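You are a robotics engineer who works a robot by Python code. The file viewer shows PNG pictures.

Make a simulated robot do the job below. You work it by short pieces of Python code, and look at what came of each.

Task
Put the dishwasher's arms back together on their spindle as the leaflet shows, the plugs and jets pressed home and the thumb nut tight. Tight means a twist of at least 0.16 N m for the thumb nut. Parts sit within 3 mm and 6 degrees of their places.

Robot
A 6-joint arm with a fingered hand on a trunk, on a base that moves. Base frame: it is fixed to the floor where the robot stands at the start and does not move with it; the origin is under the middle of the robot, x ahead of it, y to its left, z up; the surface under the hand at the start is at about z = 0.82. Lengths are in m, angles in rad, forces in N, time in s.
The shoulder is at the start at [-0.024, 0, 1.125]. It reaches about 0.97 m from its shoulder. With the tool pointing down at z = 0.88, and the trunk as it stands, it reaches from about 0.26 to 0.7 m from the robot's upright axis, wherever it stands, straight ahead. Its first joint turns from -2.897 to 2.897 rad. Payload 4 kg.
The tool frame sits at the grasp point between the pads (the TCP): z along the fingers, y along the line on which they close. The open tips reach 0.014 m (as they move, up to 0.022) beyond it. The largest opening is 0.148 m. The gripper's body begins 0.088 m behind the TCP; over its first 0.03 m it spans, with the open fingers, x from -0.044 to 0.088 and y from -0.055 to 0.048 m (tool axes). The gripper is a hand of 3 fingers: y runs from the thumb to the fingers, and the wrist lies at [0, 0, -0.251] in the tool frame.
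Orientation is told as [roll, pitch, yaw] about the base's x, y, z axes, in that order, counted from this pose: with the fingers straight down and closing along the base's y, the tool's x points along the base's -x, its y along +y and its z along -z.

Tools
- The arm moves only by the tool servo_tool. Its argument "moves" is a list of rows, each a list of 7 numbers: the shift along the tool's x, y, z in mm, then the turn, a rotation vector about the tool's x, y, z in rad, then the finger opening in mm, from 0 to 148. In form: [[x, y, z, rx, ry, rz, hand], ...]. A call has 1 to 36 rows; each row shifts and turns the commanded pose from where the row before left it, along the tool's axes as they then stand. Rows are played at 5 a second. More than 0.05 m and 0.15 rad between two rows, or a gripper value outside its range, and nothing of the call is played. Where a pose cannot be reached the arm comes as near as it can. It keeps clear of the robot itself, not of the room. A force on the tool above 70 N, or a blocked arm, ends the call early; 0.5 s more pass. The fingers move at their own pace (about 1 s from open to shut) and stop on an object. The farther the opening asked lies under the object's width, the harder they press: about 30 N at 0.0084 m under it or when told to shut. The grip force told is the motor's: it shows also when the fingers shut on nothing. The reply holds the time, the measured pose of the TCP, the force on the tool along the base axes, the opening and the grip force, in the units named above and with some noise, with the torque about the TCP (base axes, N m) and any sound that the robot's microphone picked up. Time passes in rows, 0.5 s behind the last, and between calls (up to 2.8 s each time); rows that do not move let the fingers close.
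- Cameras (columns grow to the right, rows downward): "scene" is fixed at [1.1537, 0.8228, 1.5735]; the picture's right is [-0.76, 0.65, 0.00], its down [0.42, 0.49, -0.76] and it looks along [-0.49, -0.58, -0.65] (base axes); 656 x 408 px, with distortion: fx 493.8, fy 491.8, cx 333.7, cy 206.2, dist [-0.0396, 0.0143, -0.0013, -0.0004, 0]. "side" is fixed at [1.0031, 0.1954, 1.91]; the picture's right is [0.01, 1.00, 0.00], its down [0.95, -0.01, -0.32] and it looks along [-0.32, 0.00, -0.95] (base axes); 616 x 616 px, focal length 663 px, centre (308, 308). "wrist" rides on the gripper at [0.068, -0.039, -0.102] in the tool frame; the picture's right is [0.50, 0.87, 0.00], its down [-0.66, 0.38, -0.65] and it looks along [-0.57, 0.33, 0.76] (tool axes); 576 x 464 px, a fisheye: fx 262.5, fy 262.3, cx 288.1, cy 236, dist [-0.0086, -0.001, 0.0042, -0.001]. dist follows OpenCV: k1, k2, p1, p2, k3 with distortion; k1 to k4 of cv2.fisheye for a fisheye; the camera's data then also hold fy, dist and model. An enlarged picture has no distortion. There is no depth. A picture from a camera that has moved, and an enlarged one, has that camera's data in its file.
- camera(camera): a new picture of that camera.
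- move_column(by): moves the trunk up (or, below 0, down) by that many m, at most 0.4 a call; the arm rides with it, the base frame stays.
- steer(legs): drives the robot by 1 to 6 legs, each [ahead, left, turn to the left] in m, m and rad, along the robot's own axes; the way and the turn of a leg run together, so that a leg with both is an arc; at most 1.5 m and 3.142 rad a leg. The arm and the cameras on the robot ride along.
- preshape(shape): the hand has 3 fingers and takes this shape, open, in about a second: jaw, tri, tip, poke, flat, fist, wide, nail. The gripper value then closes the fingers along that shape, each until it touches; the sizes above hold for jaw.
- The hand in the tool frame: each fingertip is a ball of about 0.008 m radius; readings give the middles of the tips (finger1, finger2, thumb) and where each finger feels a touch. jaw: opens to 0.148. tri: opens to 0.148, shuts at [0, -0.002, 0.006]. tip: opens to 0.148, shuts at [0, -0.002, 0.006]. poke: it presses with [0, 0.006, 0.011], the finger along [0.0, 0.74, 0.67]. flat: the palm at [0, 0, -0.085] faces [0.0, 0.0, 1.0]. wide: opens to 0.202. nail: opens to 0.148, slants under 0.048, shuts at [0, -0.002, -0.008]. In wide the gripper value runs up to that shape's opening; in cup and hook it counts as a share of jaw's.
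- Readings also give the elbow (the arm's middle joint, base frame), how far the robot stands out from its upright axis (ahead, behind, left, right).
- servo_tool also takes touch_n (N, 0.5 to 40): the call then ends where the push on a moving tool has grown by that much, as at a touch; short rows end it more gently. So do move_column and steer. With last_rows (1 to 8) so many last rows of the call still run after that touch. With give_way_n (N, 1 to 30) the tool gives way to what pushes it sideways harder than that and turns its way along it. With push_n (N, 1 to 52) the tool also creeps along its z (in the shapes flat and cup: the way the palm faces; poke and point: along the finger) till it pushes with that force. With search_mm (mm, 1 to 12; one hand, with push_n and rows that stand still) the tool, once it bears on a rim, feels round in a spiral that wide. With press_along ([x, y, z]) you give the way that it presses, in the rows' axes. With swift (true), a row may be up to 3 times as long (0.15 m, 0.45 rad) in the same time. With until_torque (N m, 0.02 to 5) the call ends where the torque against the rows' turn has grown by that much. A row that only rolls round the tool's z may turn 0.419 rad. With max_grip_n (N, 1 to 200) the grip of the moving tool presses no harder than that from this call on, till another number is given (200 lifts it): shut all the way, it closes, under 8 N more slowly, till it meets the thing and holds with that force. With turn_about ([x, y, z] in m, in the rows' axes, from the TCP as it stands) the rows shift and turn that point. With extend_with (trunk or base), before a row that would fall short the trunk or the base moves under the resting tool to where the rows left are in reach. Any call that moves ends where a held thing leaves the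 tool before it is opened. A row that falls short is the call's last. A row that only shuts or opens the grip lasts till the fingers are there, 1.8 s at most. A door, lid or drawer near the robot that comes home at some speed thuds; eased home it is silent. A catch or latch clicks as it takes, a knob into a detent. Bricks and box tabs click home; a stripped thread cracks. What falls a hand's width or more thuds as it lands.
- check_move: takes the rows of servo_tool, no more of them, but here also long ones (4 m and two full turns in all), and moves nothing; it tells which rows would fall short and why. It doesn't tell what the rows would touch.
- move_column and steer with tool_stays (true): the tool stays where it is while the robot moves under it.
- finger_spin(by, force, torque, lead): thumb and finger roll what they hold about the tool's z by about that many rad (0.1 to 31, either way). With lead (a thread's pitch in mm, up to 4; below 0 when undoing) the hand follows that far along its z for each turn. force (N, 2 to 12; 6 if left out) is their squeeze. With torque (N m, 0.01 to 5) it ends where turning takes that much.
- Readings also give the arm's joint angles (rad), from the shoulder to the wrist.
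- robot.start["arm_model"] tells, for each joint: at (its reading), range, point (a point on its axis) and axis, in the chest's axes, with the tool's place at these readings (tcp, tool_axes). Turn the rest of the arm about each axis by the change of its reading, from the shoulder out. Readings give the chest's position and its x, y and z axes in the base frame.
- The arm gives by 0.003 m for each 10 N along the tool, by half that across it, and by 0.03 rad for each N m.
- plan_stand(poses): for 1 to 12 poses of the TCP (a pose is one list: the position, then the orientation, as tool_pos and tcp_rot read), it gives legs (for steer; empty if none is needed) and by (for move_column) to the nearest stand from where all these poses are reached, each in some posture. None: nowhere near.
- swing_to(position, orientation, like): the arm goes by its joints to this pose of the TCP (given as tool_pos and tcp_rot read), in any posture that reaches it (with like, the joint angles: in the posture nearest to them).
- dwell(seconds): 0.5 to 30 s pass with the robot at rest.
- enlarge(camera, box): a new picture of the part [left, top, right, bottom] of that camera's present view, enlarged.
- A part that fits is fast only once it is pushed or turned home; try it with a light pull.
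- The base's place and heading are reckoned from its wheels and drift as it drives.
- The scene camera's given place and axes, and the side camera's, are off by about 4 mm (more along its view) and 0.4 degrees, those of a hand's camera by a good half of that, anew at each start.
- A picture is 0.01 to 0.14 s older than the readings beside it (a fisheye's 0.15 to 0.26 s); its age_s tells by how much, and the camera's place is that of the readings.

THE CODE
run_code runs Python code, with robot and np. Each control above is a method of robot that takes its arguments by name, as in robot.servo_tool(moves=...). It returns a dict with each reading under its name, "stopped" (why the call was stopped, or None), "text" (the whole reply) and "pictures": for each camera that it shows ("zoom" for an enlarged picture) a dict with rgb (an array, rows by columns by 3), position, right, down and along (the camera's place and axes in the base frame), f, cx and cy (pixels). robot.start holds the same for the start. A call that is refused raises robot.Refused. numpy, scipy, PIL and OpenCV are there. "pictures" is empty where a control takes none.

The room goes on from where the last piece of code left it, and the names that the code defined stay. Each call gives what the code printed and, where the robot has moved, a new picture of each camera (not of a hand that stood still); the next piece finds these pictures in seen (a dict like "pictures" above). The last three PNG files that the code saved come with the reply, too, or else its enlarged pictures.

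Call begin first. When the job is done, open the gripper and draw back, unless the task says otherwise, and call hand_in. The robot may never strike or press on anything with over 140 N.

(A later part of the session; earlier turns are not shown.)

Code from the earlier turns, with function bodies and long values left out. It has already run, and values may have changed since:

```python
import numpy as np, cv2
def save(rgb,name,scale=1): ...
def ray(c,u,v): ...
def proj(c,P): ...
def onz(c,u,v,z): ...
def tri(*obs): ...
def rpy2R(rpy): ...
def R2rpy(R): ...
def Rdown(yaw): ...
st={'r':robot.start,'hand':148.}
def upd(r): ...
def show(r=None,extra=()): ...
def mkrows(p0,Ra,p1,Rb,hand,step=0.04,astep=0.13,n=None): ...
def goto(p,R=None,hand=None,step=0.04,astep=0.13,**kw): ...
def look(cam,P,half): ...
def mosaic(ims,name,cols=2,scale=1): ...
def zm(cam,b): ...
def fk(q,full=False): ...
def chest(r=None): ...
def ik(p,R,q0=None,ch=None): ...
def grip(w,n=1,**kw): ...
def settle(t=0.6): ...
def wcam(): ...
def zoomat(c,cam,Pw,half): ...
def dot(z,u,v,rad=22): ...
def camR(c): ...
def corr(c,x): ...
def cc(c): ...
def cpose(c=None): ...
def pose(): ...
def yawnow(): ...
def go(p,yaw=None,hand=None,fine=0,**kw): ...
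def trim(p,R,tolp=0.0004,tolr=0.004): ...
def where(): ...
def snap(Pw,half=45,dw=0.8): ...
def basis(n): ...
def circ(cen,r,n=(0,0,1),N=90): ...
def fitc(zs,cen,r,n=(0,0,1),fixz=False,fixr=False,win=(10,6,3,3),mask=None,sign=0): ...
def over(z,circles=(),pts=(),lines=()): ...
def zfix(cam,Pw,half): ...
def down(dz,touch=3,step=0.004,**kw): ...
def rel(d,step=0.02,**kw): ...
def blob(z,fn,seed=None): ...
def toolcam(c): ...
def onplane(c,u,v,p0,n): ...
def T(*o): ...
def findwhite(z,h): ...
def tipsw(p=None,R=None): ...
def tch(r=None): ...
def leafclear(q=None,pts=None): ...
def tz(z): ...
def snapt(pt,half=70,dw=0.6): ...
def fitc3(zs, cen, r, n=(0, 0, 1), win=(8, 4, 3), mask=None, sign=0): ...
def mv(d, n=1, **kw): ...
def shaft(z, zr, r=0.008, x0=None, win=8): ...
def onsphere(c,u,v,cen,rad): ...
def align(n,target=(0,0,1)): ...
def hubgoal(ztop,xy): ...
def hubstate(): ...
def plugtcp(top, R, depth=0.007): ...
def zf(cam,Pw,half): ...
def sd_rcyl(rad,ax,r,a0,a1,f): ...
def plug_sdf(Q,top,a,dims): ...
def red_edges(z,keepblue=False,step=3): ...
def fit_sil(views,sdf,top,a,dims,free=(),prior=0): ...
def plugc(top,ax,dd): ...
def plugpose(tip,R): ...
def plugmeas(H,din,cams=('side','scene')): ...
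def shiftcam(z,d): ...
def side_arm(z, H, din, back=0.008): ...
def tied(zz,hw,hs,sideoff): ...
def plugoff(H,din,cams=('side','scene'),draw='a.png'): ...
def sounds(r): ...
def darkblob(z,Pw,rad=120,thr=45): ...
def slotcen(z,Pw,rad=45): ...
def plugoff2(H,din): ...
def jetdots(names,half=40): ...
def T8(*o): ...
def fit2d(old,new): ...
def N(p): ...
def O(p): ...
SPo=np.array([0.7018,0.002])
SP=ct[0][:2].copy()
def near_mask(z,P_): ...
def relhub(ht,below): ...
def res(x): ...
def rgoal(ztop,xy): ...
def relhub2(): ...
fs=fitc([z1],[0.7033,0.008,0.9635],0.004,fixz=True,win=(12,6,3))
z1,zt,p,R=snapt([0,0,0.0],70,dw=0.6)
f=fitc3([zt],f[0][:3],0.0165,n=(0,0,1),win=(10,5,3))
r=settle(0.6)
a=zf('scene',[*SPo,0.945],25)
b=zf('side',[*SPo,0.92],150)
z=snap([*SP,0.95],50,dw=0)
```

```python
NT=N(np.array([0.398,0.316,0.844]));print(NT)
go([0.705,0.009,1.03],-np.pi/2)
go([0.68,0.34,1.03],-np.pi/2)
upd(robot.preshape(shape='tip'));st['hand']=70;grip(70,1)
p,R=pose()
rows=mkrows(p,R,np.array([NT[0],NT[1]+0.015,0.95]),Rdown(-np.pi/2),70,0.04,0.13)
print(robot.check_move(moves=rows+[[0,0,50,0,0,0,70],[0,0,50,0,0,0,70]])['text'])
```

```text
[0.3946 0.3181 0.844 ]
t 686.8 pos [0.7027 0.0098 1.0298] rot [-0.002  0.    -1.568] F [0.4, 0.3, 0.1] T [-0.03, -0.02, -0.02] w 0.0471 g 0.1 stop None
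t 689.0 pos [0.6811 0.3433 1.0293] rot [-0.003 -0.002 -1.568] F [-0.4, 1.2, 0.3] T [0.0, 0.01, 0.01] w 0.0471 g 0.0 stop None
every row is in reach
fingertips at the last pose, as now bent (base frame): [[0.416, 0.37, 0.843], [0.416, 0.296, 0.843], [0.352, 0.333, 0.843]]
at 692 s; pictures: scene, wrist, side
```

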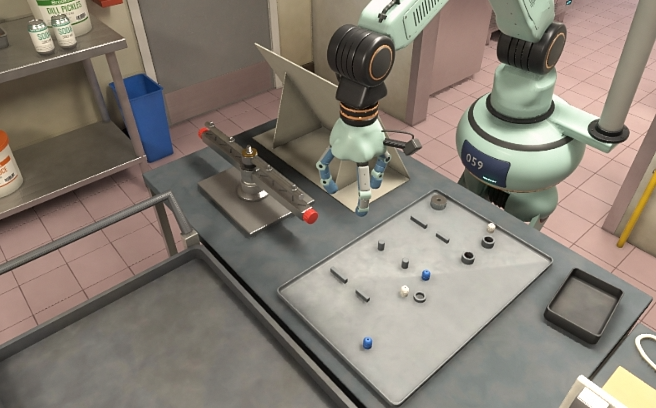

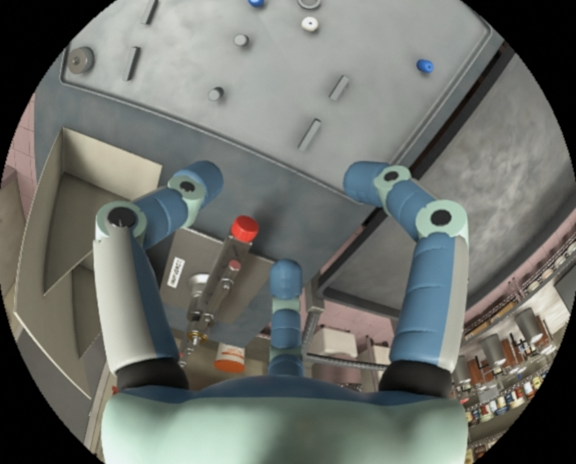

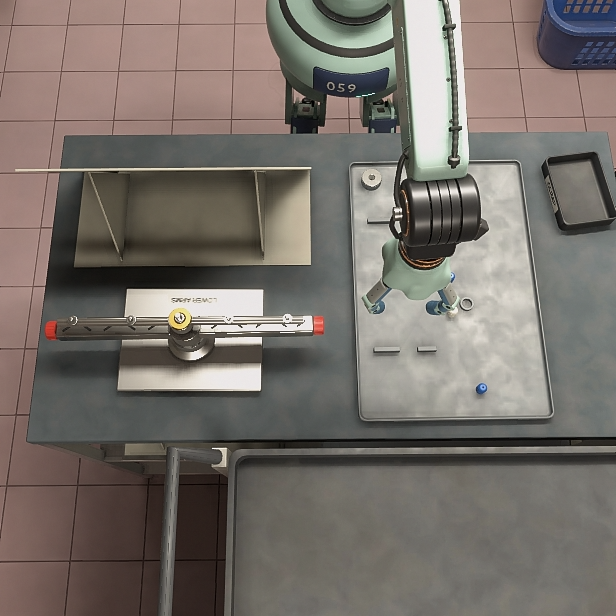

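```python
go([0.45,0.335,0.95],-np.pi/2,hand=56)
z0=snap(NT,35)
go([NT[0],NT[1],0.90],-np.pi/2,fine=1,step=0.02)
z1=snap(NT,40);where()
a=zf('scene',O(NT-[0,0,0.01]),20)
mosaic([z0['rgb'],z1['rgb'],a['rgb']],'a.png')
print(st['r']['joint angles'],st['r']['elbow'])
```

```text
t 694.0 pos [0.4493 0.3361 0.9486] rot [ 0.001  0.    -1.569] F [0.1, 0.4, 0.7] T [0.0, -0.02, -0.04] w 0.0538 g 0.0 stop None
t 696.0 pos [0.3956 0.3177 0.9009] rot [ 0.001 -0.001 -1.569] F [0.2, 0.4, 0.5] T [-0.01, -0.01, 0.02] w 0.0538 g 0.1 stop None
  true-ish [0.3931 0.3187 0.8986] [ 0.0003  0.0008 -1.5706]
[-0.134, 0.213, 0.0, 2.47, -0.054, 0.328, 0.19] [0.2493, 0.2906, 1.4641]
at 698 s; pictures: scene, wrist, side, a.png
```

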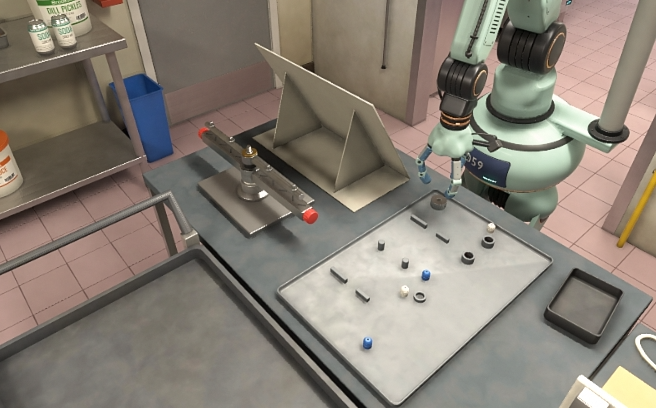

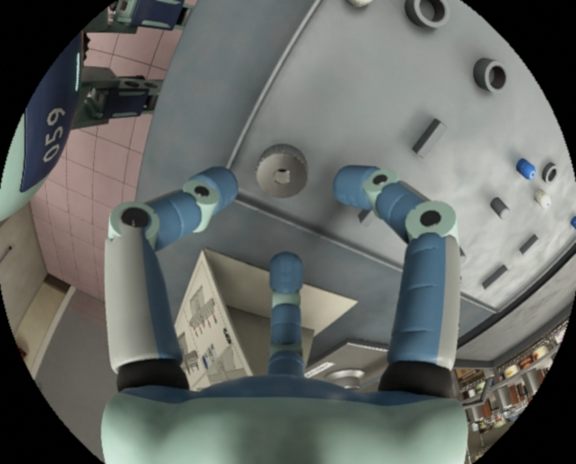

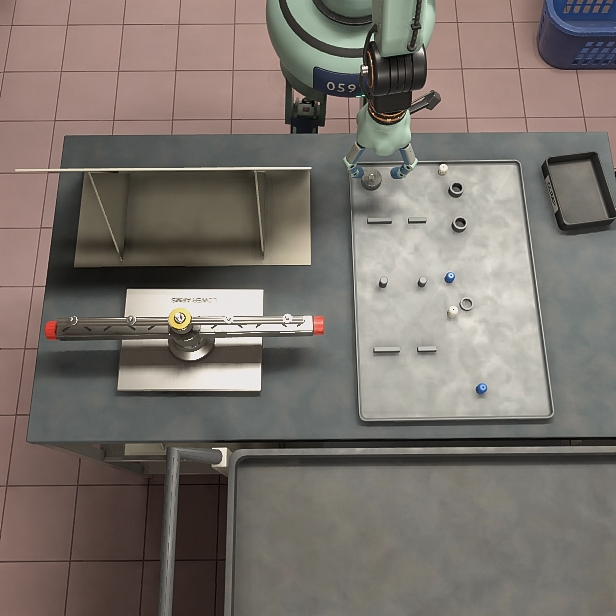

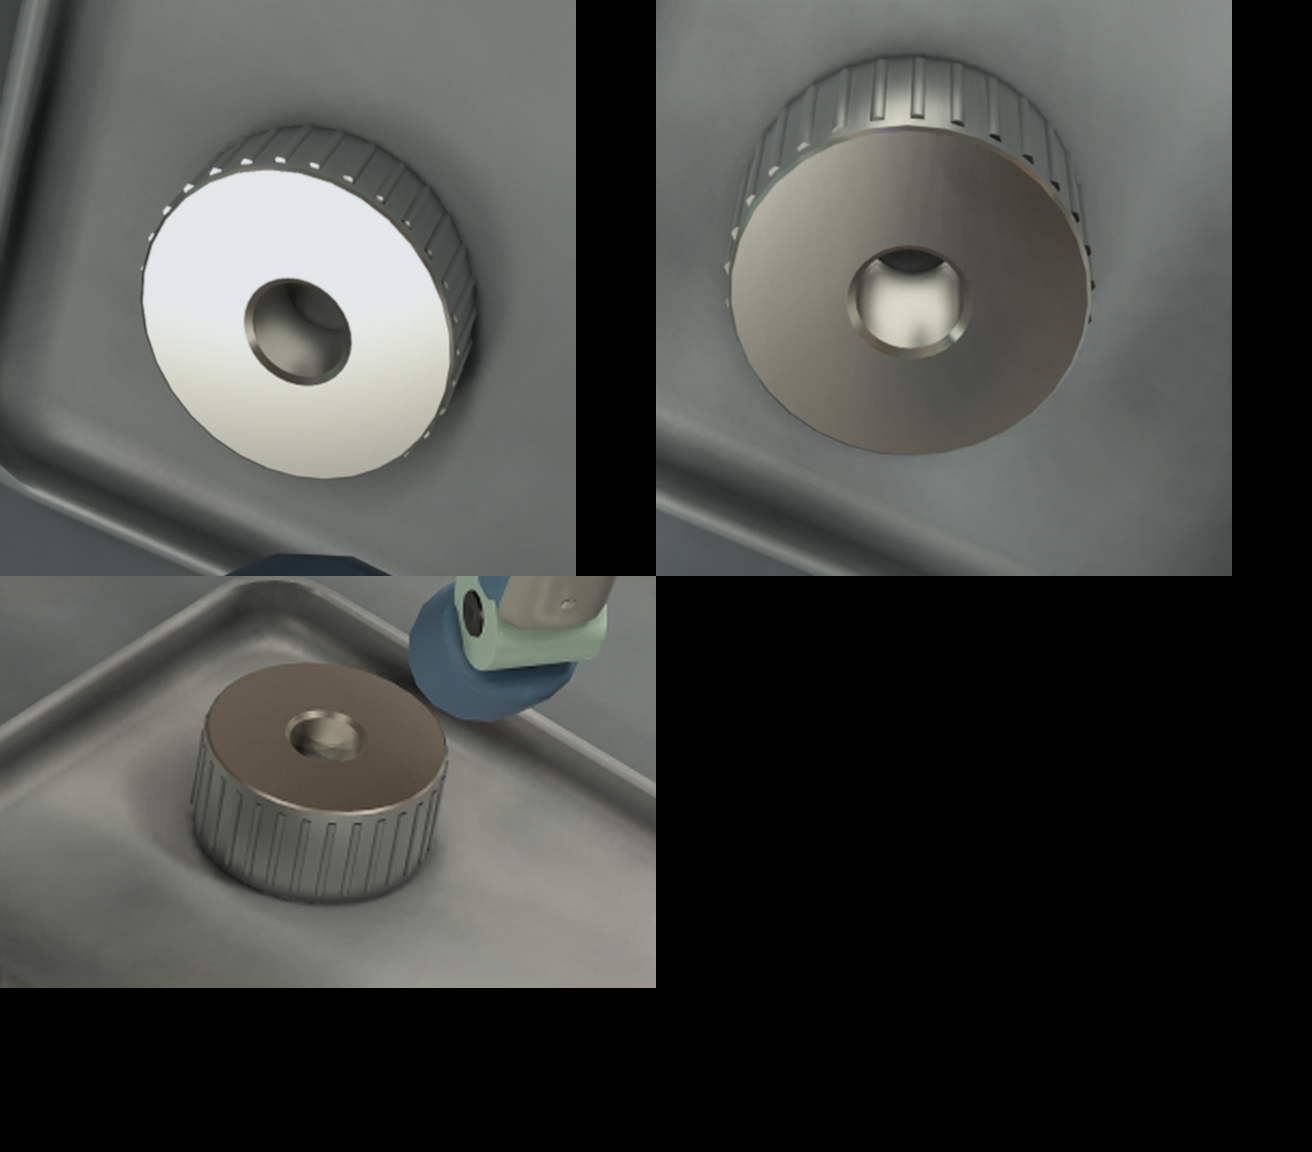

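```python
f=fitc([z0,z1],NT,0.0172,win=(20,10,5,3));print(f)
yw=np.radians(-165)
go([f[0][0],f[0][1],0.885],yw,fine=1)
z2=snap(NT,50);where()
f=fitc([z0,z1,z2],f[0][:3],f[0][3],win=(10,5,3));print(f)
f2=fitc([z2],f[0][:3],f[0][3],fixr=True,fixz=True,win=(10,5,3));print(f2)
mosaic([over(z,[f[0]]) for z in (z0,z1,z2)],'a.png',cols=3,scale=0.8)
print(tipsw())
```

```text
(array([0.3932, 0.3125, 0.8377, 0.0179]), 0.82)
t 700.3 pos [0.3933 0.3134 0.8845] rot [-0.006  0.    -2.879] F [-0.1, -0.1, -0.4] T [-0.01, -0.04, -0.01] w 0.0538 g 0.0 stop None
  true-ish [0.3917 0.3122 0.8845] [ 0.0024  0.0046 -2.878 ]
(array([0.3926, 0.314 , 0.8402, 0.0176]), 0.61)
(array([0.3926, 0.3139, 0.8402, 0.0176]), 0.44)
[[0.4269 0.3036 0.8786]
 [0.3662 0.2873 0.8786]
 [0.3823 0.347  0.879 ]]
at 702 s; pictures: scene, wrist, side, a.png
```

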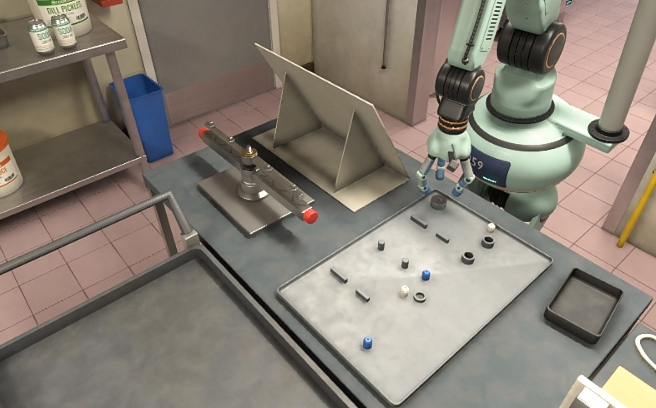

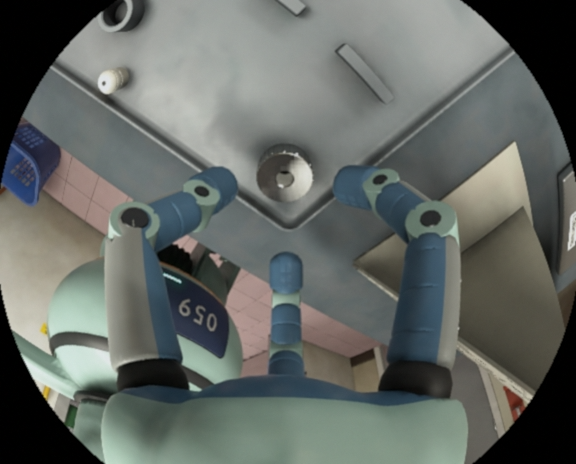

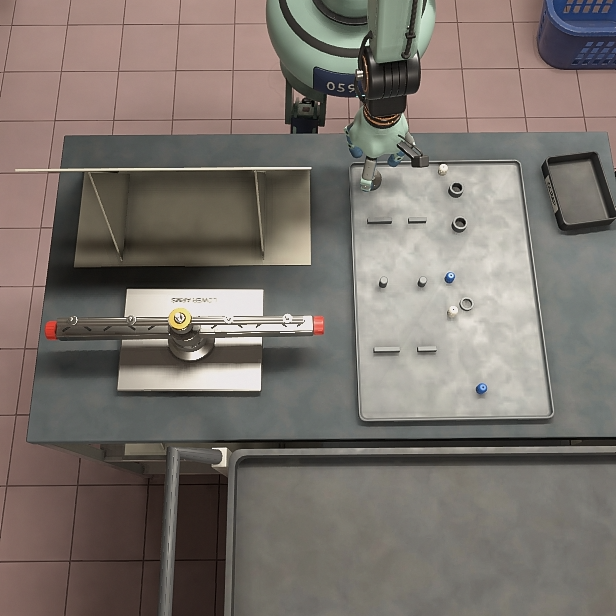

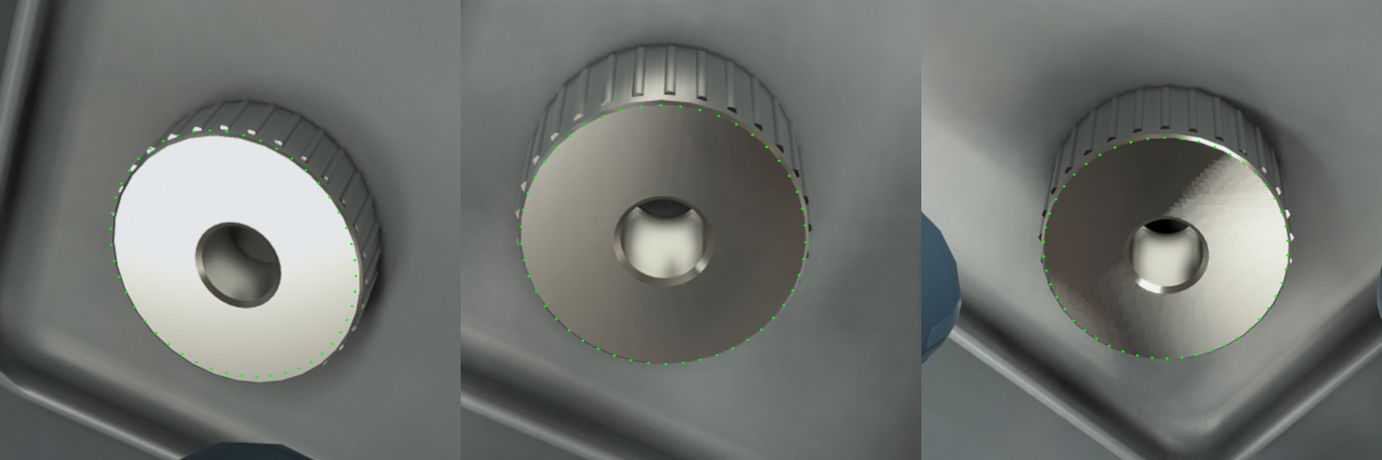

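```python
NT=np.array([0.3926,0.314,0.8405])
grip(47,1)
go([NT[0],NT[1],0.860],yw,fine=1,step=0.01)
p,R=where()
r=mv([NT[0]-p[0],NT[1]-p[1],-0.024],n=12,touch_n=2.5)
z1,zt,p,R=snapt([0,0,0.0],70,dw=0.6);where();print(st['r']['touch'],st['r']['mean force'])
f=fitc3([z1],NT,0.0176,win=(10,5,3));print(f)
save(over(z1,[(f[0],f[1])]),'a.png')
```

```text
t 704.0 pos [0.3939 0.3157 0.861 ] rot [-0.006 -0.004 -2.876] F [0.7, -0.3, 0.1] T [0.03, 0.01, 0.0] w 0.0477 g 0.0 stop None
  true-ish [0.3939 0.315  0.8594] [ 0.0071 -0.0051 -2.8783]
t 708.0 pos [0.3906 0.3134 0.8391] rot [ 0.005 -0.005 -2.878] F [0.8, 0.8, 0.9] T [0.01, -0.04, -0.04] w 0.0481 g 0.0 stop stopped in row 12: the force on the tool changed by as much as was asked; the commanded pose now lies on the row's line, as far along as the tool got
  true-ish [0.393  0.3127 0.8373] [ 0.0079 -0.0047 -2.8805]
[None, None, [0.0031, -0.034, 0.0145]] [-0.06, -0.17, 0.57]
(array([0.3949, 0.3146, 0.841 , 0.0176]), array([-0.0231,  0.    ,  0.9997]), 0.35, 90)
at 709 s; pictures: scene, wrist, side, a.png
```

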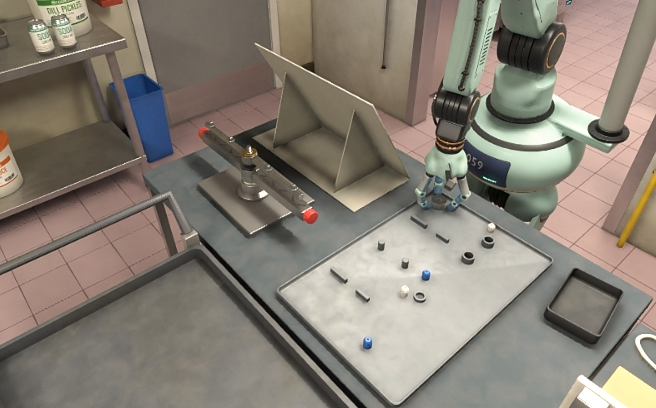

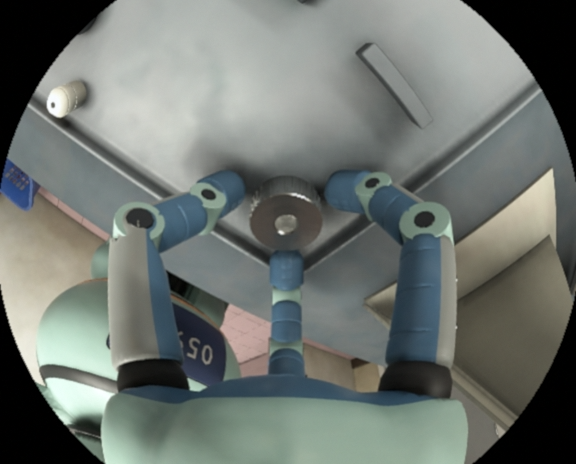

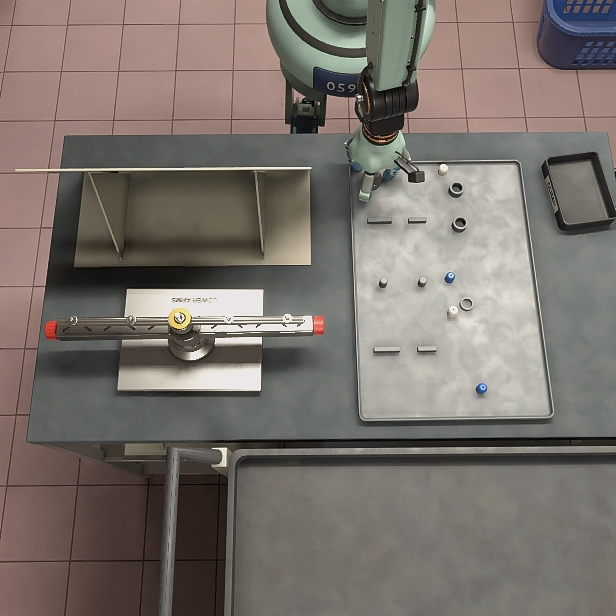

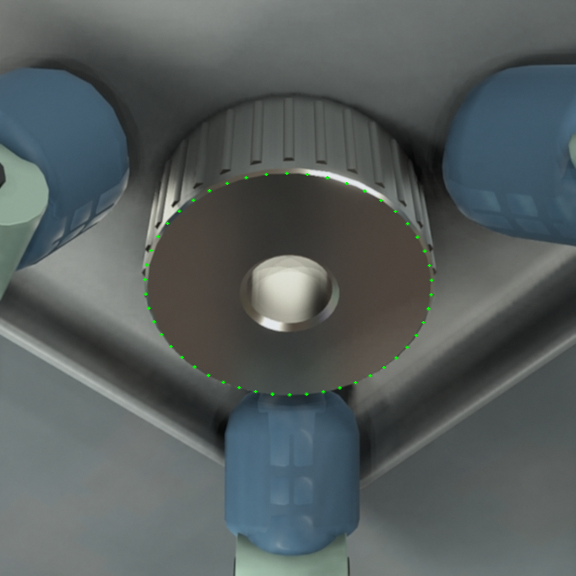

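```python
r=goto(np.array([0.3943,0.3142,0.8392]),Rdown(yw));settle(0.4);where()
r=grip(0,5,max_grip_n=12);show(r,['touch','fingertips'])
r=mv([0,0,0.03],n=6)
z1,zt,p,R=snapt([0,0,0.0],70,dw=0.6);where();print(st['r']['touch'],st['r']['mean force'],st['r']['width'])
f=fitc3([zt],[0,0,-0.002],0.0176,win=(16,10,5,3));print(f)
save(over(zt,[(f[0],f[1])]),'a.png')
```

```text
t 709.2 pos [0.3935 0.3148 0.8404] rot [ 0.001  0.004 -2.878] F [0.0, 0.4, 0.1] T [0.0, 0.01, 0.0] w 0.0458 g 0.0 stop None
Traceback (most recent call last):
  File "code109", line 1, in <module>
    r=goto(np.array([0.3943,0.3142,0.8392]),Rdown(yw));settle(0.4);where()
                                                       ~~~~~~^^^^^
  File "code10", line 3, in settle
    return upd(robot.dwell(seconds=t))
               ~~~~~~~~~~~^^^^^^^^^^^
Refused: 0.4 is not a number from 0.5 to 30
at 709 s; pictures: scene, wrist, side
```

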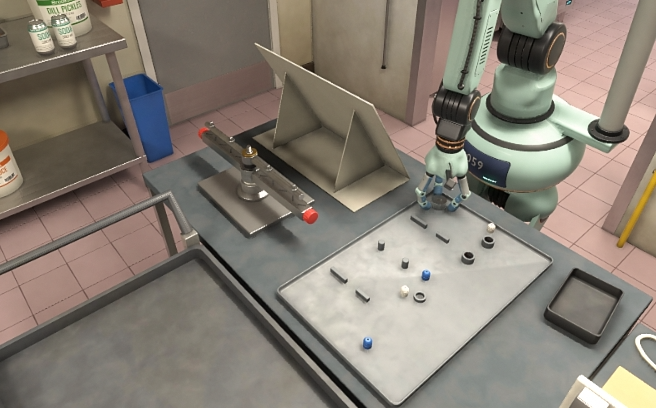

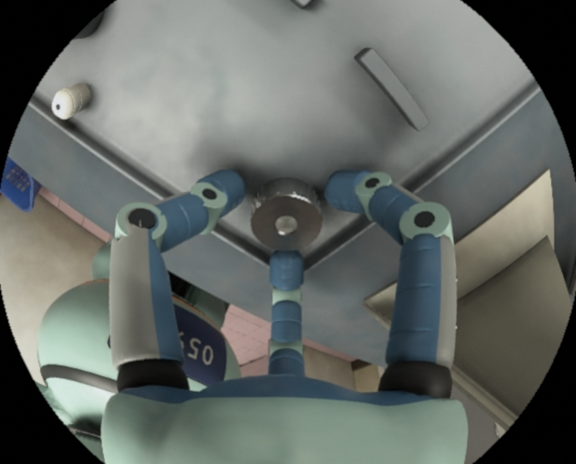

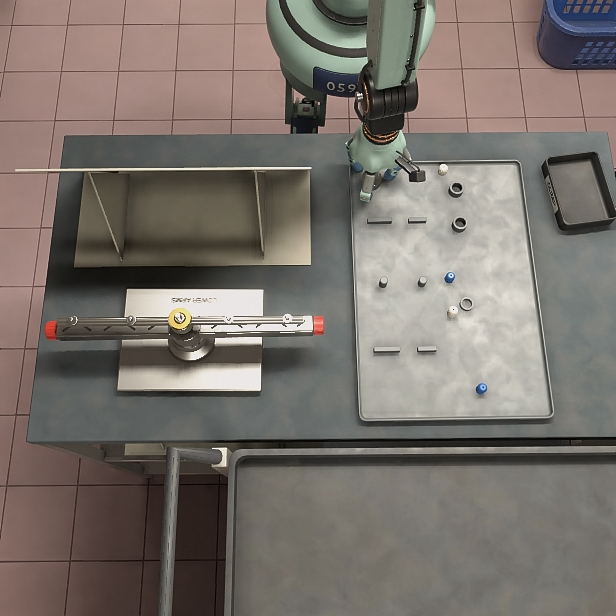

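```python
settle(0.5);where()
r=grip(0,5,max_grip_n=12);show(r,['touch','fingertips'])
r=mv([0,0,0.03],n=6)
z1,zt,p,R=snapt([0,0,0.0],70,dw=0.6);where();print(st['r']['touch'],st['r']['mean force'],st['r']['width'])
f=fitc3([zt],[0,0,-0.002],0.0176,win=(16,10,5,3));print(f)
save(over(zt,[(f[0],f[1])]),'a.png')
```

```text
true-ish [0.3925 0.3142 0.8394] [ 0.0015  0.0045 -2.8791]
t 711.6 pos [0.3935 0.3148 0.84  ] rot [ 0.001  0.004 -2.878] F [0.2, -0.2, 0.0] T [-0.02, -0.03, -0.03] w 0.0344 g 8.7 stop None
   touch [[0.0159, 0.0089, 0.0048], [-0.0156, 0.0088, 0.005], [0.0014, -0.0167, 0.0056]]
   fingertips [[0.0208, 0.0115, 0.005], [-0.0201, 0.0105, 0.0053], [-0.0001, -0.0235, 0.0046]]
t 713.2 pos [0.392  0.3156 0.872 ] rot [ 0.001  0.004 -2.88 ] F [0.5, -0.1, -1.1] T [-0.01, 0.01, -0.01] w 0.0341 g 11.6 stop None
  true-ish [0.3922 0.3141 0.8712] [ 0.003   0.0016 -2.8813]
[[0.0163, 0.009, 0.0047], [-0.0147, 0.0081, 0.005], [0.0014, -0.0181, 0.0054]] [0.2, -0.09, -1.07] 0.0341
(array([ 0.0014, -0.    , -0.0026,  0.0176]), array([-0.0129, -0.0228,  0.9997]), 0.67, 84)
at 714 s; pictures: scene, wrist, side, a.png
```

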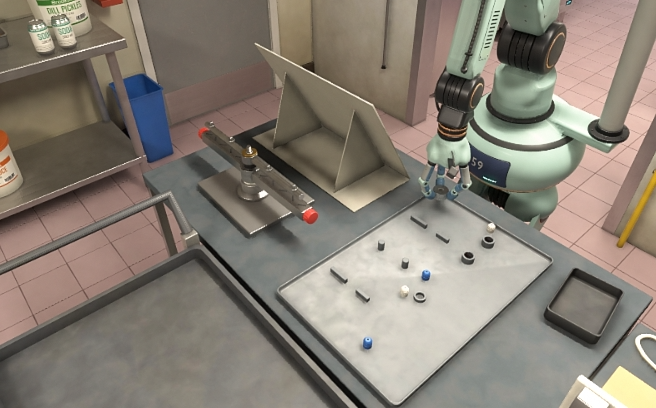

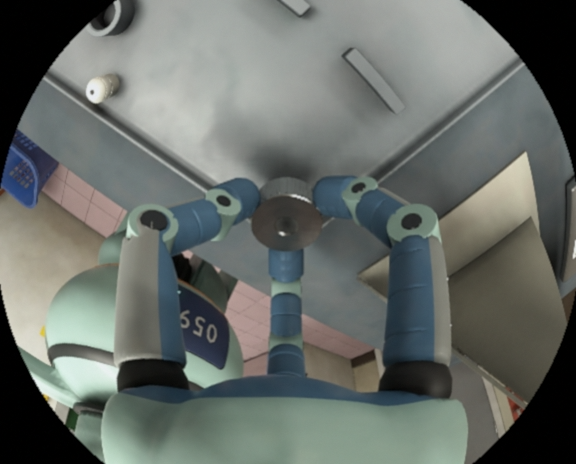

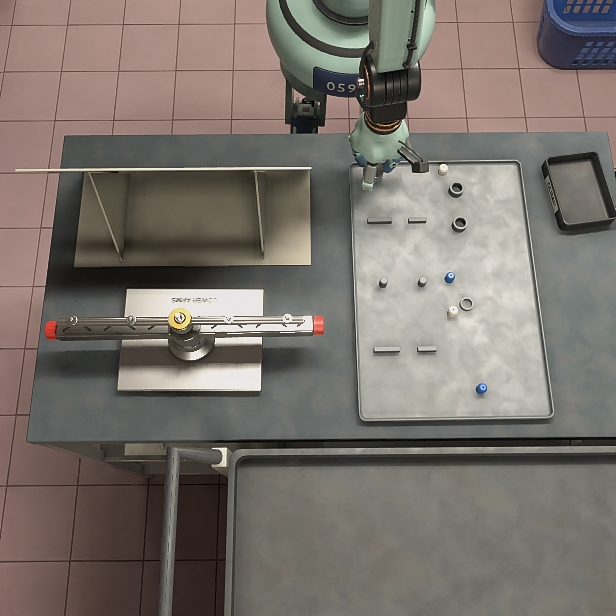

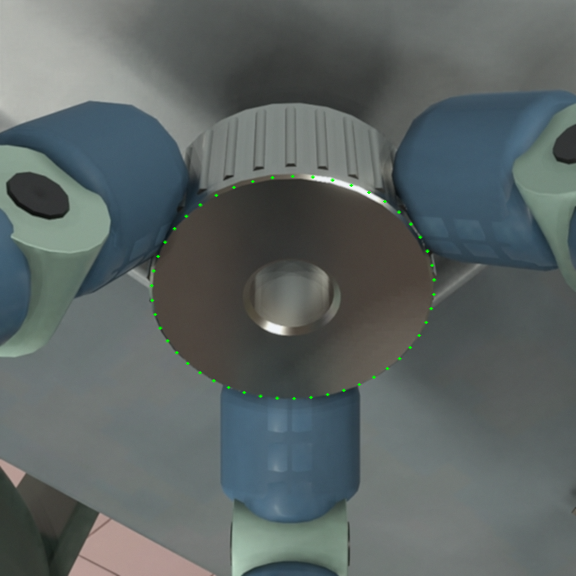

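```python
r=go([0.43,0.335,0.95],yw,step=0.02)
r=go([0.69,0.335,1.02],-np.pi/2,step=0.03)
r=go([0.7035,0.0075,1.02],-np.pi/2,step=0.03)
r=go([0.7035,0.0075,0.992],-np.pi/2,fine=1,step=0.01)
z1,zt,p,R=snapt([0,0,0.018],70,dw=0.6);where();print(st['r']['touch'],st['r']['mean force'],st['r']['width'])
f=fitc3([zt],[0.001,0,-0.0025],0.0176,win=(10,5,3));print(f)
fb=fitc([z1],[0.7035,0.0075,0.9475],0.0168,fixz=True,fixr=True,mask=near_mask,win=(10,5,3));print(fb)
a=zf('scene',[*SPo,0.965],25)
mosaic([over(zt,[(f[0],f[1])]),over(z1,[fb[0]]),a['rgb']],'a.png')
```

```text
t 715.2 pos [0.4301 0.3364 0.9501] rot [-0.004 -0.003 -2.879] F [1.6, 0.7, -1.0] T [0.0, 0.0, 0.02] w 0.0341 g 12.7 stop None
t 717.8 pos [0.6899 0.3358 1.0193] rot [ 0.     0.003 -1.571] F [0.7, 0.3, -0.7] T [0.02, 0.02, -0.02] w 0.0341 g 12.3 stop None
t 720.5 pos [0.7021 0.0061 1.0205] rot [ 0.    -0.002 -1.572] F [-0.2, 0.0, -1.2] T [0.01, 0.03, 0.01] w 0.0348 g 12.2 stop None
t 721.4 pos [0.703  0.0088 0.9929] rot [ 0.    -0.004 -1.572] F [-0.4, -0.7, -1.8] T [-0.01, -0.03, 0.01] w 0.0348 g 12.3 stop None
  true-ish [0.7045 0.0077 0.9904] [-0.0037  0.0016 -1.5728]
[[0.0174, 0.0093, 0.005], [-0.015, 0.0096, 0.005], [0.0012, -0.018, 0.0051]] [0.48, 0.2, -1.23] 0.0348
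(array([ 0.0008, -0.    , -0.0019,  0.0176]), array([-0.0029, -0.0138,  0.9999]), 0.26, 68)
(array([0.7032, 0.0072, 0.9475, 0.0168]), 0.87)
at 723 s; pictures: scene, wrist, side, a.png
```

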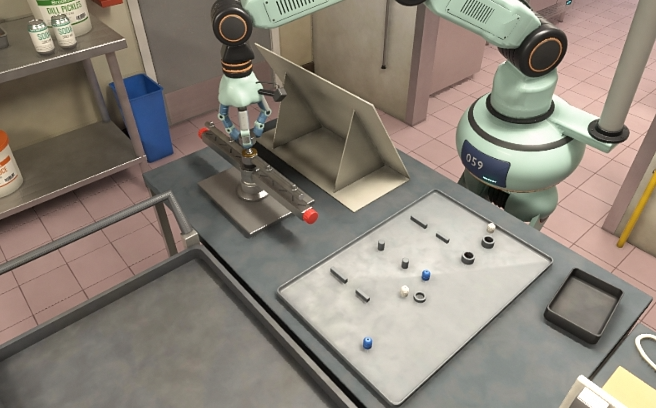

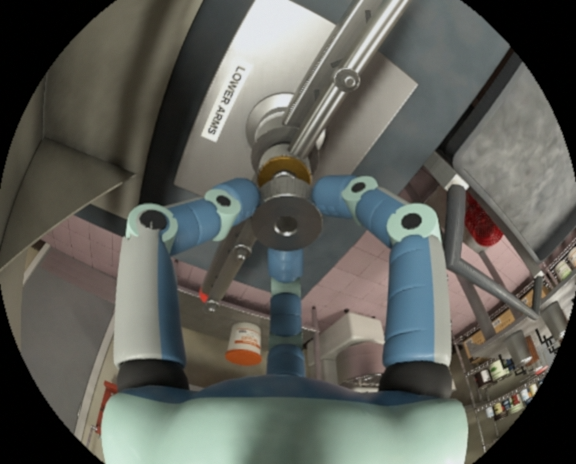

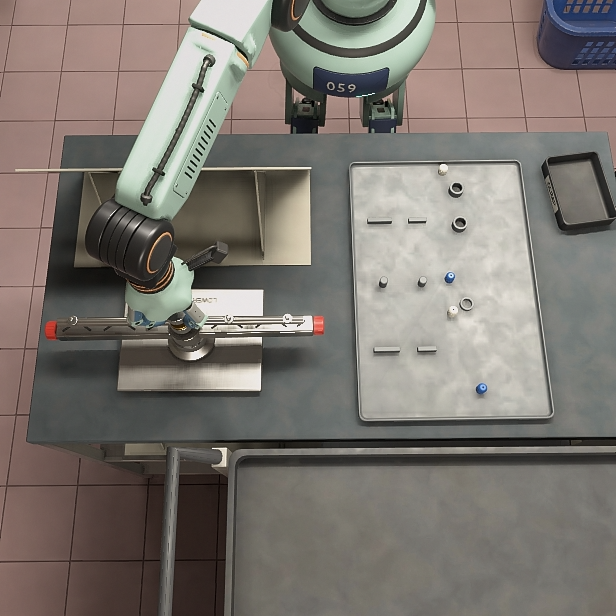

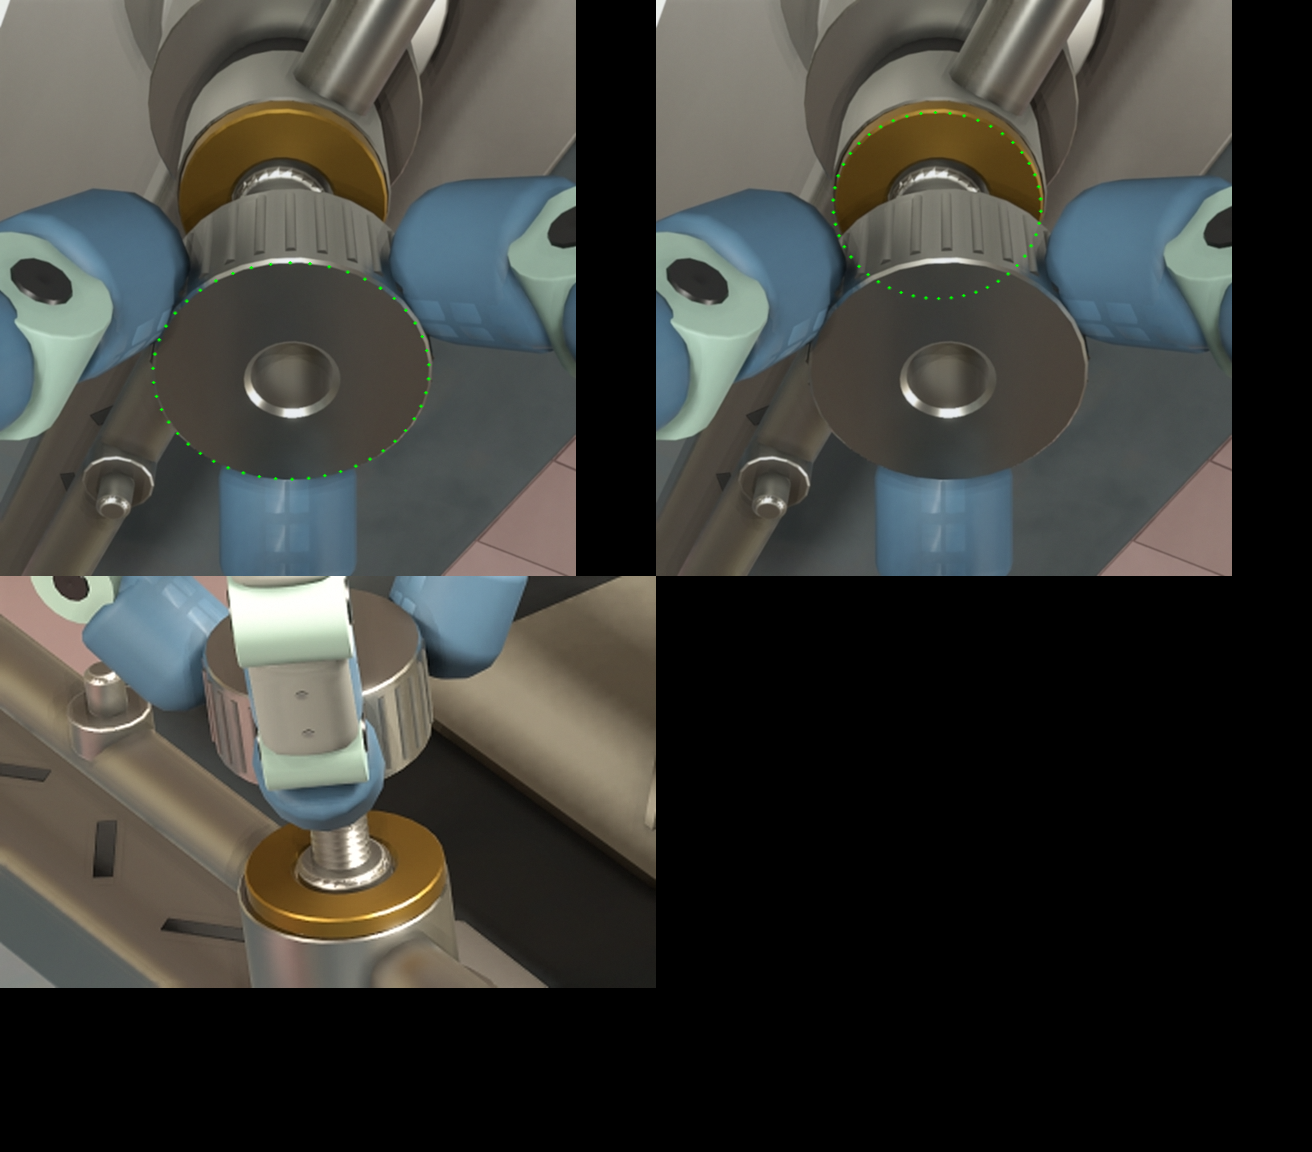

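```python
nt=np.array([0.0008,0,-0.0019]);nb=np.array([0.0007,-0.0002,0.016])
print(st['r']['joint angles']);print([ (j['range']) for j in robot.start['arm_model']['joints']] if 'joints' in robot.start['arm_model'] else robot.start['arm_model'])
print(robot.check_move(moves=[[0,0,0,0,0,-0.4,0]]*9)['text'])
print(robot.check_move(moves=[[0,0,0,0,0,0.4,0]]*10)['text'])
```

```text
[0.429, 0.85, 0.0, 0.894, 0.058, 1.281, -0.435]
{'at': [-0.17767, -0.05253, 0.0, 2.11761, -0.02897, 0.94614, -1.37759], 'range': [[-2.86234, 2.86234], [-1.46608, 2.05949], [0.0, 0.0], [0.03491, 2.56563], [-2.86234, 2.86234], [-2.00713, 2.00713], [-3.00197, 3.00197]], 'point': [[0.03, 0.0, -0.1675], [0.03, 0.0, 0.0], [0.0242, -0.001, 0.1122], [0.048, 0.0032, 0.3759], [0.1616, 0.0236, 0.3569], [0.3652, 0.0602, 0.2454], [0.3745, 0.0602, 0.176]], 'axis': [[0.0, 0.0, -1.0], [-0.1767, 0.9843, 0.0], [0.0, 0.0, 0.0], [-0.1767, 0.9843, 0.0], [0.8665, 0.1556, -0.4744], [-0.1902, 0.9814, -0.0255], [0.1323, -0.0001, -0.9912]], 'slides': [False, False, False, False, False, False, False], 'tcp': [0.3984, 0.0602, -0.0031], 'tool_axes': [[-0.9912, 0.0, -0.1323], [0.0001, 1.0, -0.0001], [0.1323, -0.0001, -0.9912]]}
would fall short: row 7, 8, 9 (row 7: joint 6 at its end (1 is at the shoulder); short by 0.002 m and 0.227 rad; another posture of the arm reaches the last pose; with extend_with the robot looks for a place from which the rows are in reach)
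fingertips at the last pose, as now bent (base frame): [[0.702, -0.015, 0.986], [0.685, 0.022, 0.986], [0.724, 0.019, 0.986]]
would fall short: row 9, 10 (row 9: joint 6 at its end (1 is at the shoulder); short by 0.001 m and 0.14 rad; another posture of the arm reaches the last pose; with extend_with the robot looks for a place from which the rows are in reach)
fingertips at the last pose, as now bent (base frame): [[0.68, 0.004, 0.986], [0.712, 0.03, 0.986], [0.719, -0.008, 0.986]]
at 723 s; pictures: scene, wrist, side
```

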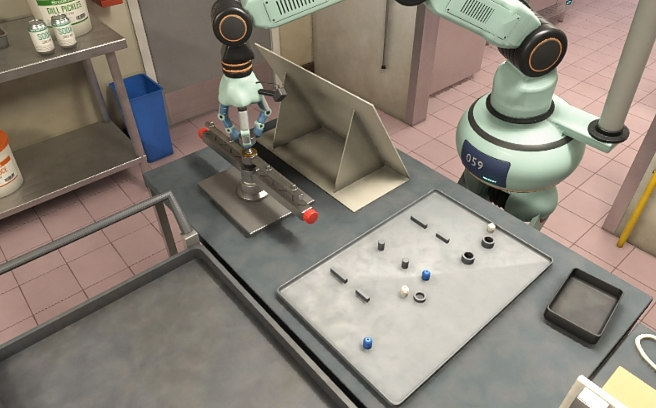

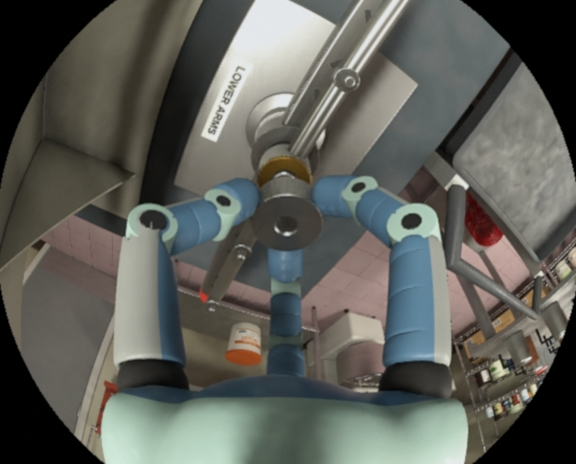

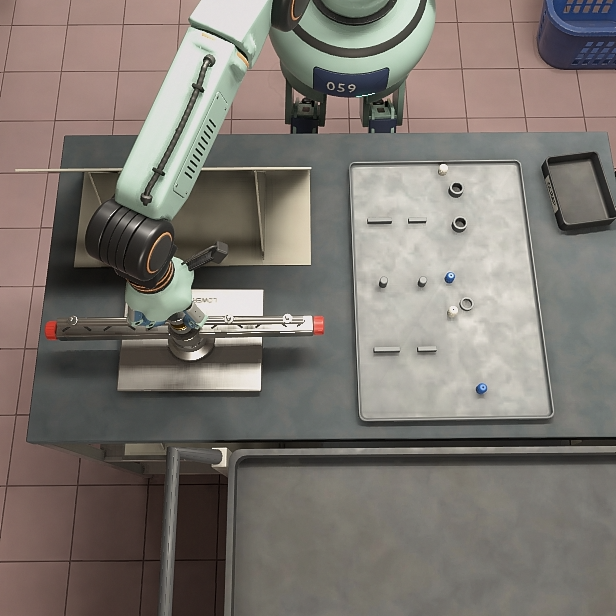

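```python
Y0=0.85
def nutlook(half=70,pt=(0,0,0.018)):
    z1,zt,p,R=snapt(list(pt),half,dw=0.6)
    f=fitc3([zt],nt,0.0176,win=(8,5,3))
    fb=fitc([z1],[0.7033,0.0074,0.9475],0.0168,fixz=True,fixr=True,mask=near_mask,win=(10,5,3))
    bot=p+R@(f[0][:3]+0.018*f[1])
    print('nut',f,'\nwasher',fb,'\nbottom',bot,'off',fb[0][:2]-bot[:2],'axis',R@f[1],'rpy',R2rpy(R))
    return over(zt,[(f[0],f[1])]),over(z1,[fb[0]]),fb[0][:2]-bot[:2]
r=go([0.7033,0.0074,0.988],Y0,fine=1)
a,b,d=nutlook()
c=zf('scene',[*SPo,0.965],25)
mosaic([a,b,c['rgb']],'a.png')
```

```text
t 727.1 pos [0.7027 0.0079 0.989 ] rot [0.004 0.001 0.857] F [0.2, 0.3, -1.1] T [0.0, 0.01, 0.0] w 0.0343 g 12.6 stop None
nut (array([ 0.0006, -0.0003, -0.0022,  0.0176]), array([0.0189, 0.001 , 0.9998]), 0.23, 86) 
washer (array([0.7042, 0.0075, 0.9475, 0.0168]), 0.81) 
bottom [0.703  0.0065 0.9724] off [0.0012 0.0011] axis [-0.0157 -0.0139 -0.9998] rpy [0.0017 0.0019 0.8528]
at 729 s; pictures: scene, wrist, side, a.png
```

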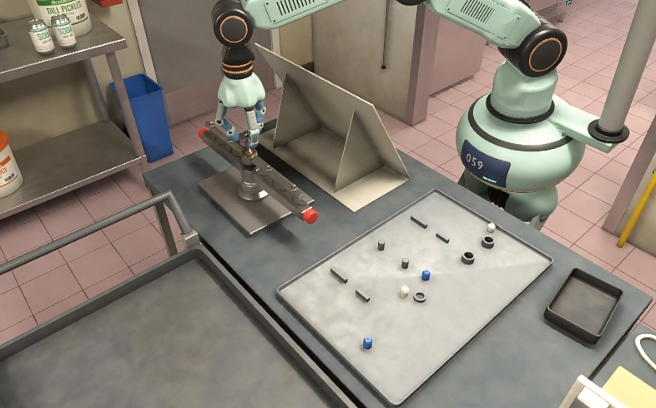

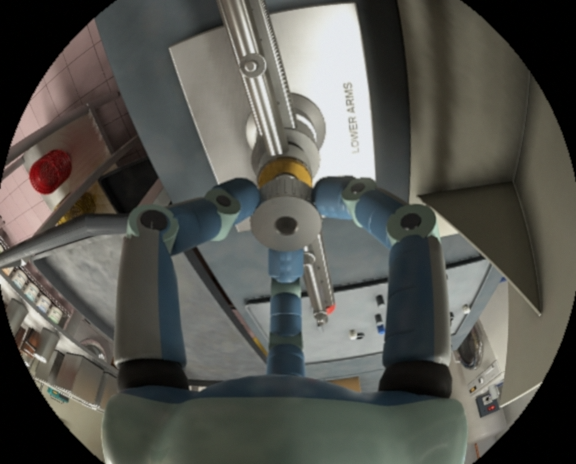

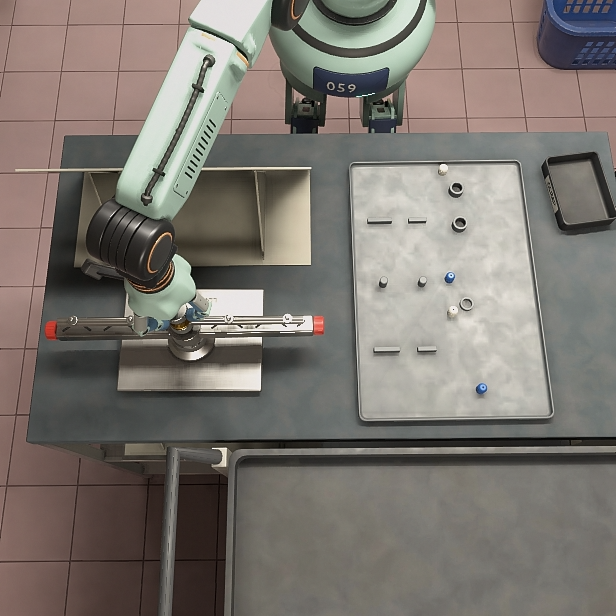

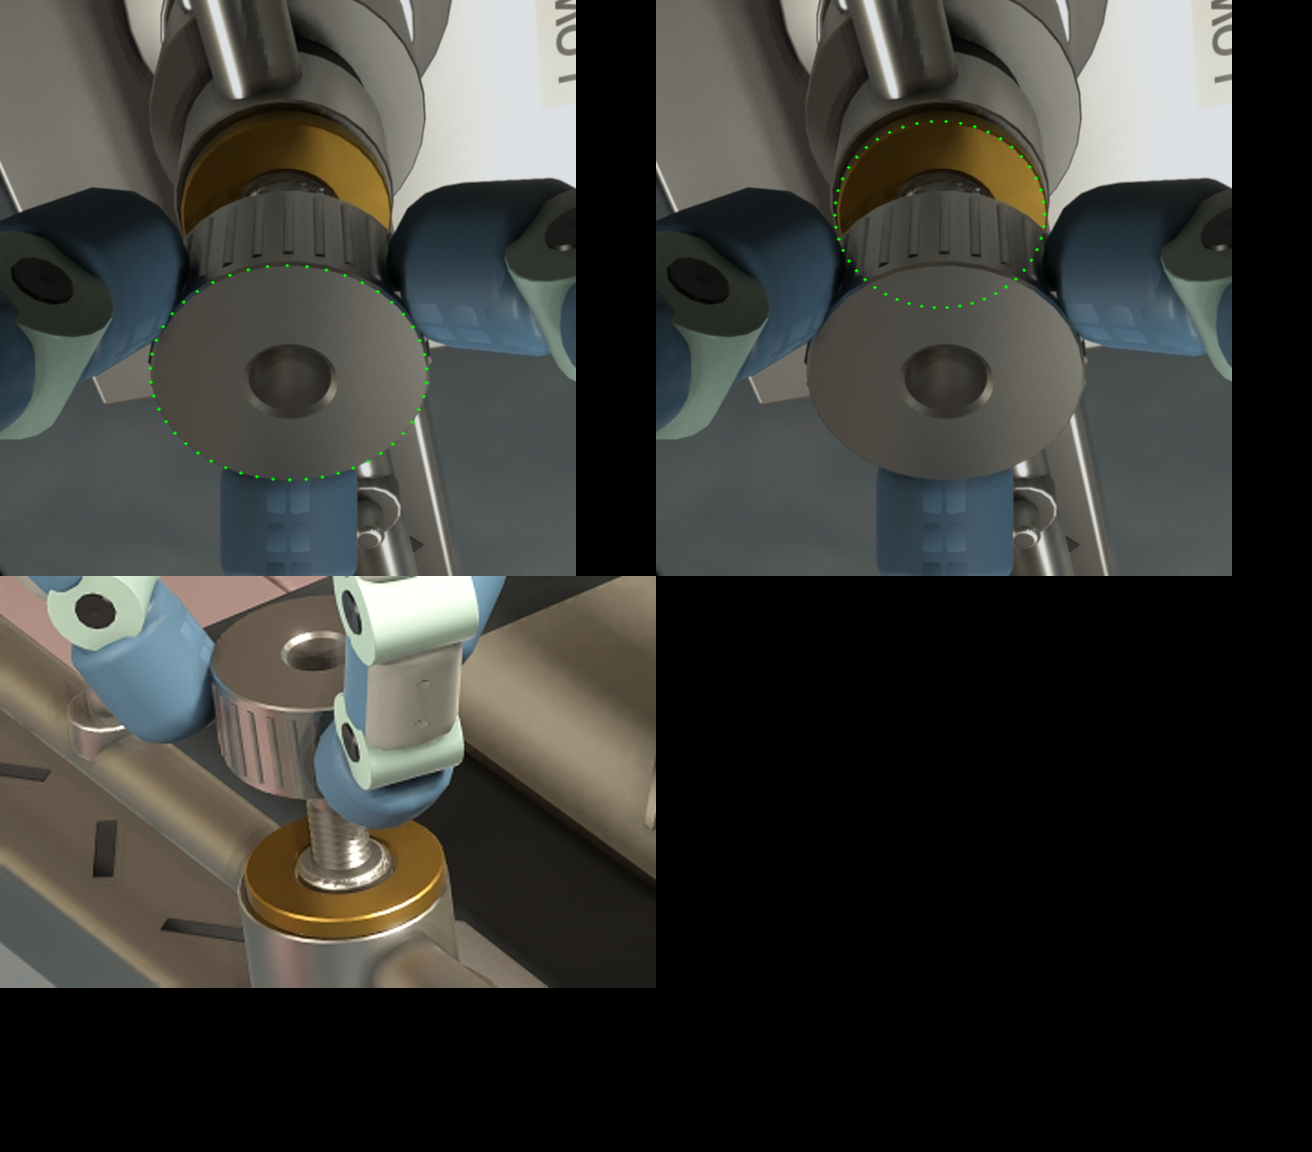

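```python
mv([0.0008,0.0008,0])
mv([0,0,-0.005],n=3)
a,b,d=nutlook()
if np.linalg.norm(d)>0.0006: mv([d[0]*0.7,d[1]*0.7,0])
r=mv([0,0,-0.012],n=12,touch_n=3)
a,b,d=nutlook();where();print(st['r']['mean force'],st['r']['wrist_torque'])
c=zf('scene',[*SPo,0.965],25)
mosaic([a,b,c['rgb']],'a.png')
```

```text
t 729.3 pos [0.7033 0.0085 0.9885] rot [0.005 0.001 0.852] F [-0.4, 0.3, -1.7] T [-0.01, 0.03, 0.03] w 0.0343 g 12.5 stop None
t 730.1 pos [0.7028 0.0094 0.9842] rot [0.003 0.001 0.852] F [-0.2, 0.1, -1.9] T [-0.03, 0.04, -0.01] w 0.0343 g 12.1 stop None
nut (array([ 0.0006, -0.0003, -0.0021,  0.0176]), array([0.0168, 0.0009, 0.9999]), 0.25, 84) 
washer (array([0.7031, 0.006 , 0.9475, 0.0168]), 1.01) 
bottom [0.704  0.0086 0.9682] off [-0.0009 -0.0026] axis [-0.0157 -0.0113 -0.9998] rpy [0.0035 0.002  0.8538]
t 731.4 pos [0.7009 0.0081 0.9848] rot [0.003 0.001 0.852] F [0.3, -0.2, -1.3] T [-0.04, -0.02, -0.04] w 0.0343 g 12.0 stop None
t 733.6 pos [0.7034 0.0077 0.9786] rot [ 0.003 -0.001  0.852] F [1.9, 1.6, 0.2] T [0.03, -0.03, 0.0] w 0.0343 g 12.1 stop stopped in row 9: the force on the tool changed by as much as was asked; the commanded pose now lies on the row's line, as far along as the tool got
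nut (array([ 0.0007, -0.0004, -0.0025,  0.0176]), array([0.0077, 0.0005, 1.    ]), 0.27, 86) 
washer (array([0.7027, 0.0064, 0.9475, 0.0168]), 0.83) 
bottom [0.7025 0.006  0.9622] off [0.0001 0.0004] axis [-0.0073 -0.005  -1.    ] rpy [0.0016 0.0009 0.8528]
  true-ish [0.7028 0.0069 0.9777] [0.0016 0.0009 0.8528]
[1.38, 1.87, 0.35] [0.07, -0.04, -0.01]
at 734 s; pictures: scene, wrist, side, a.png
```

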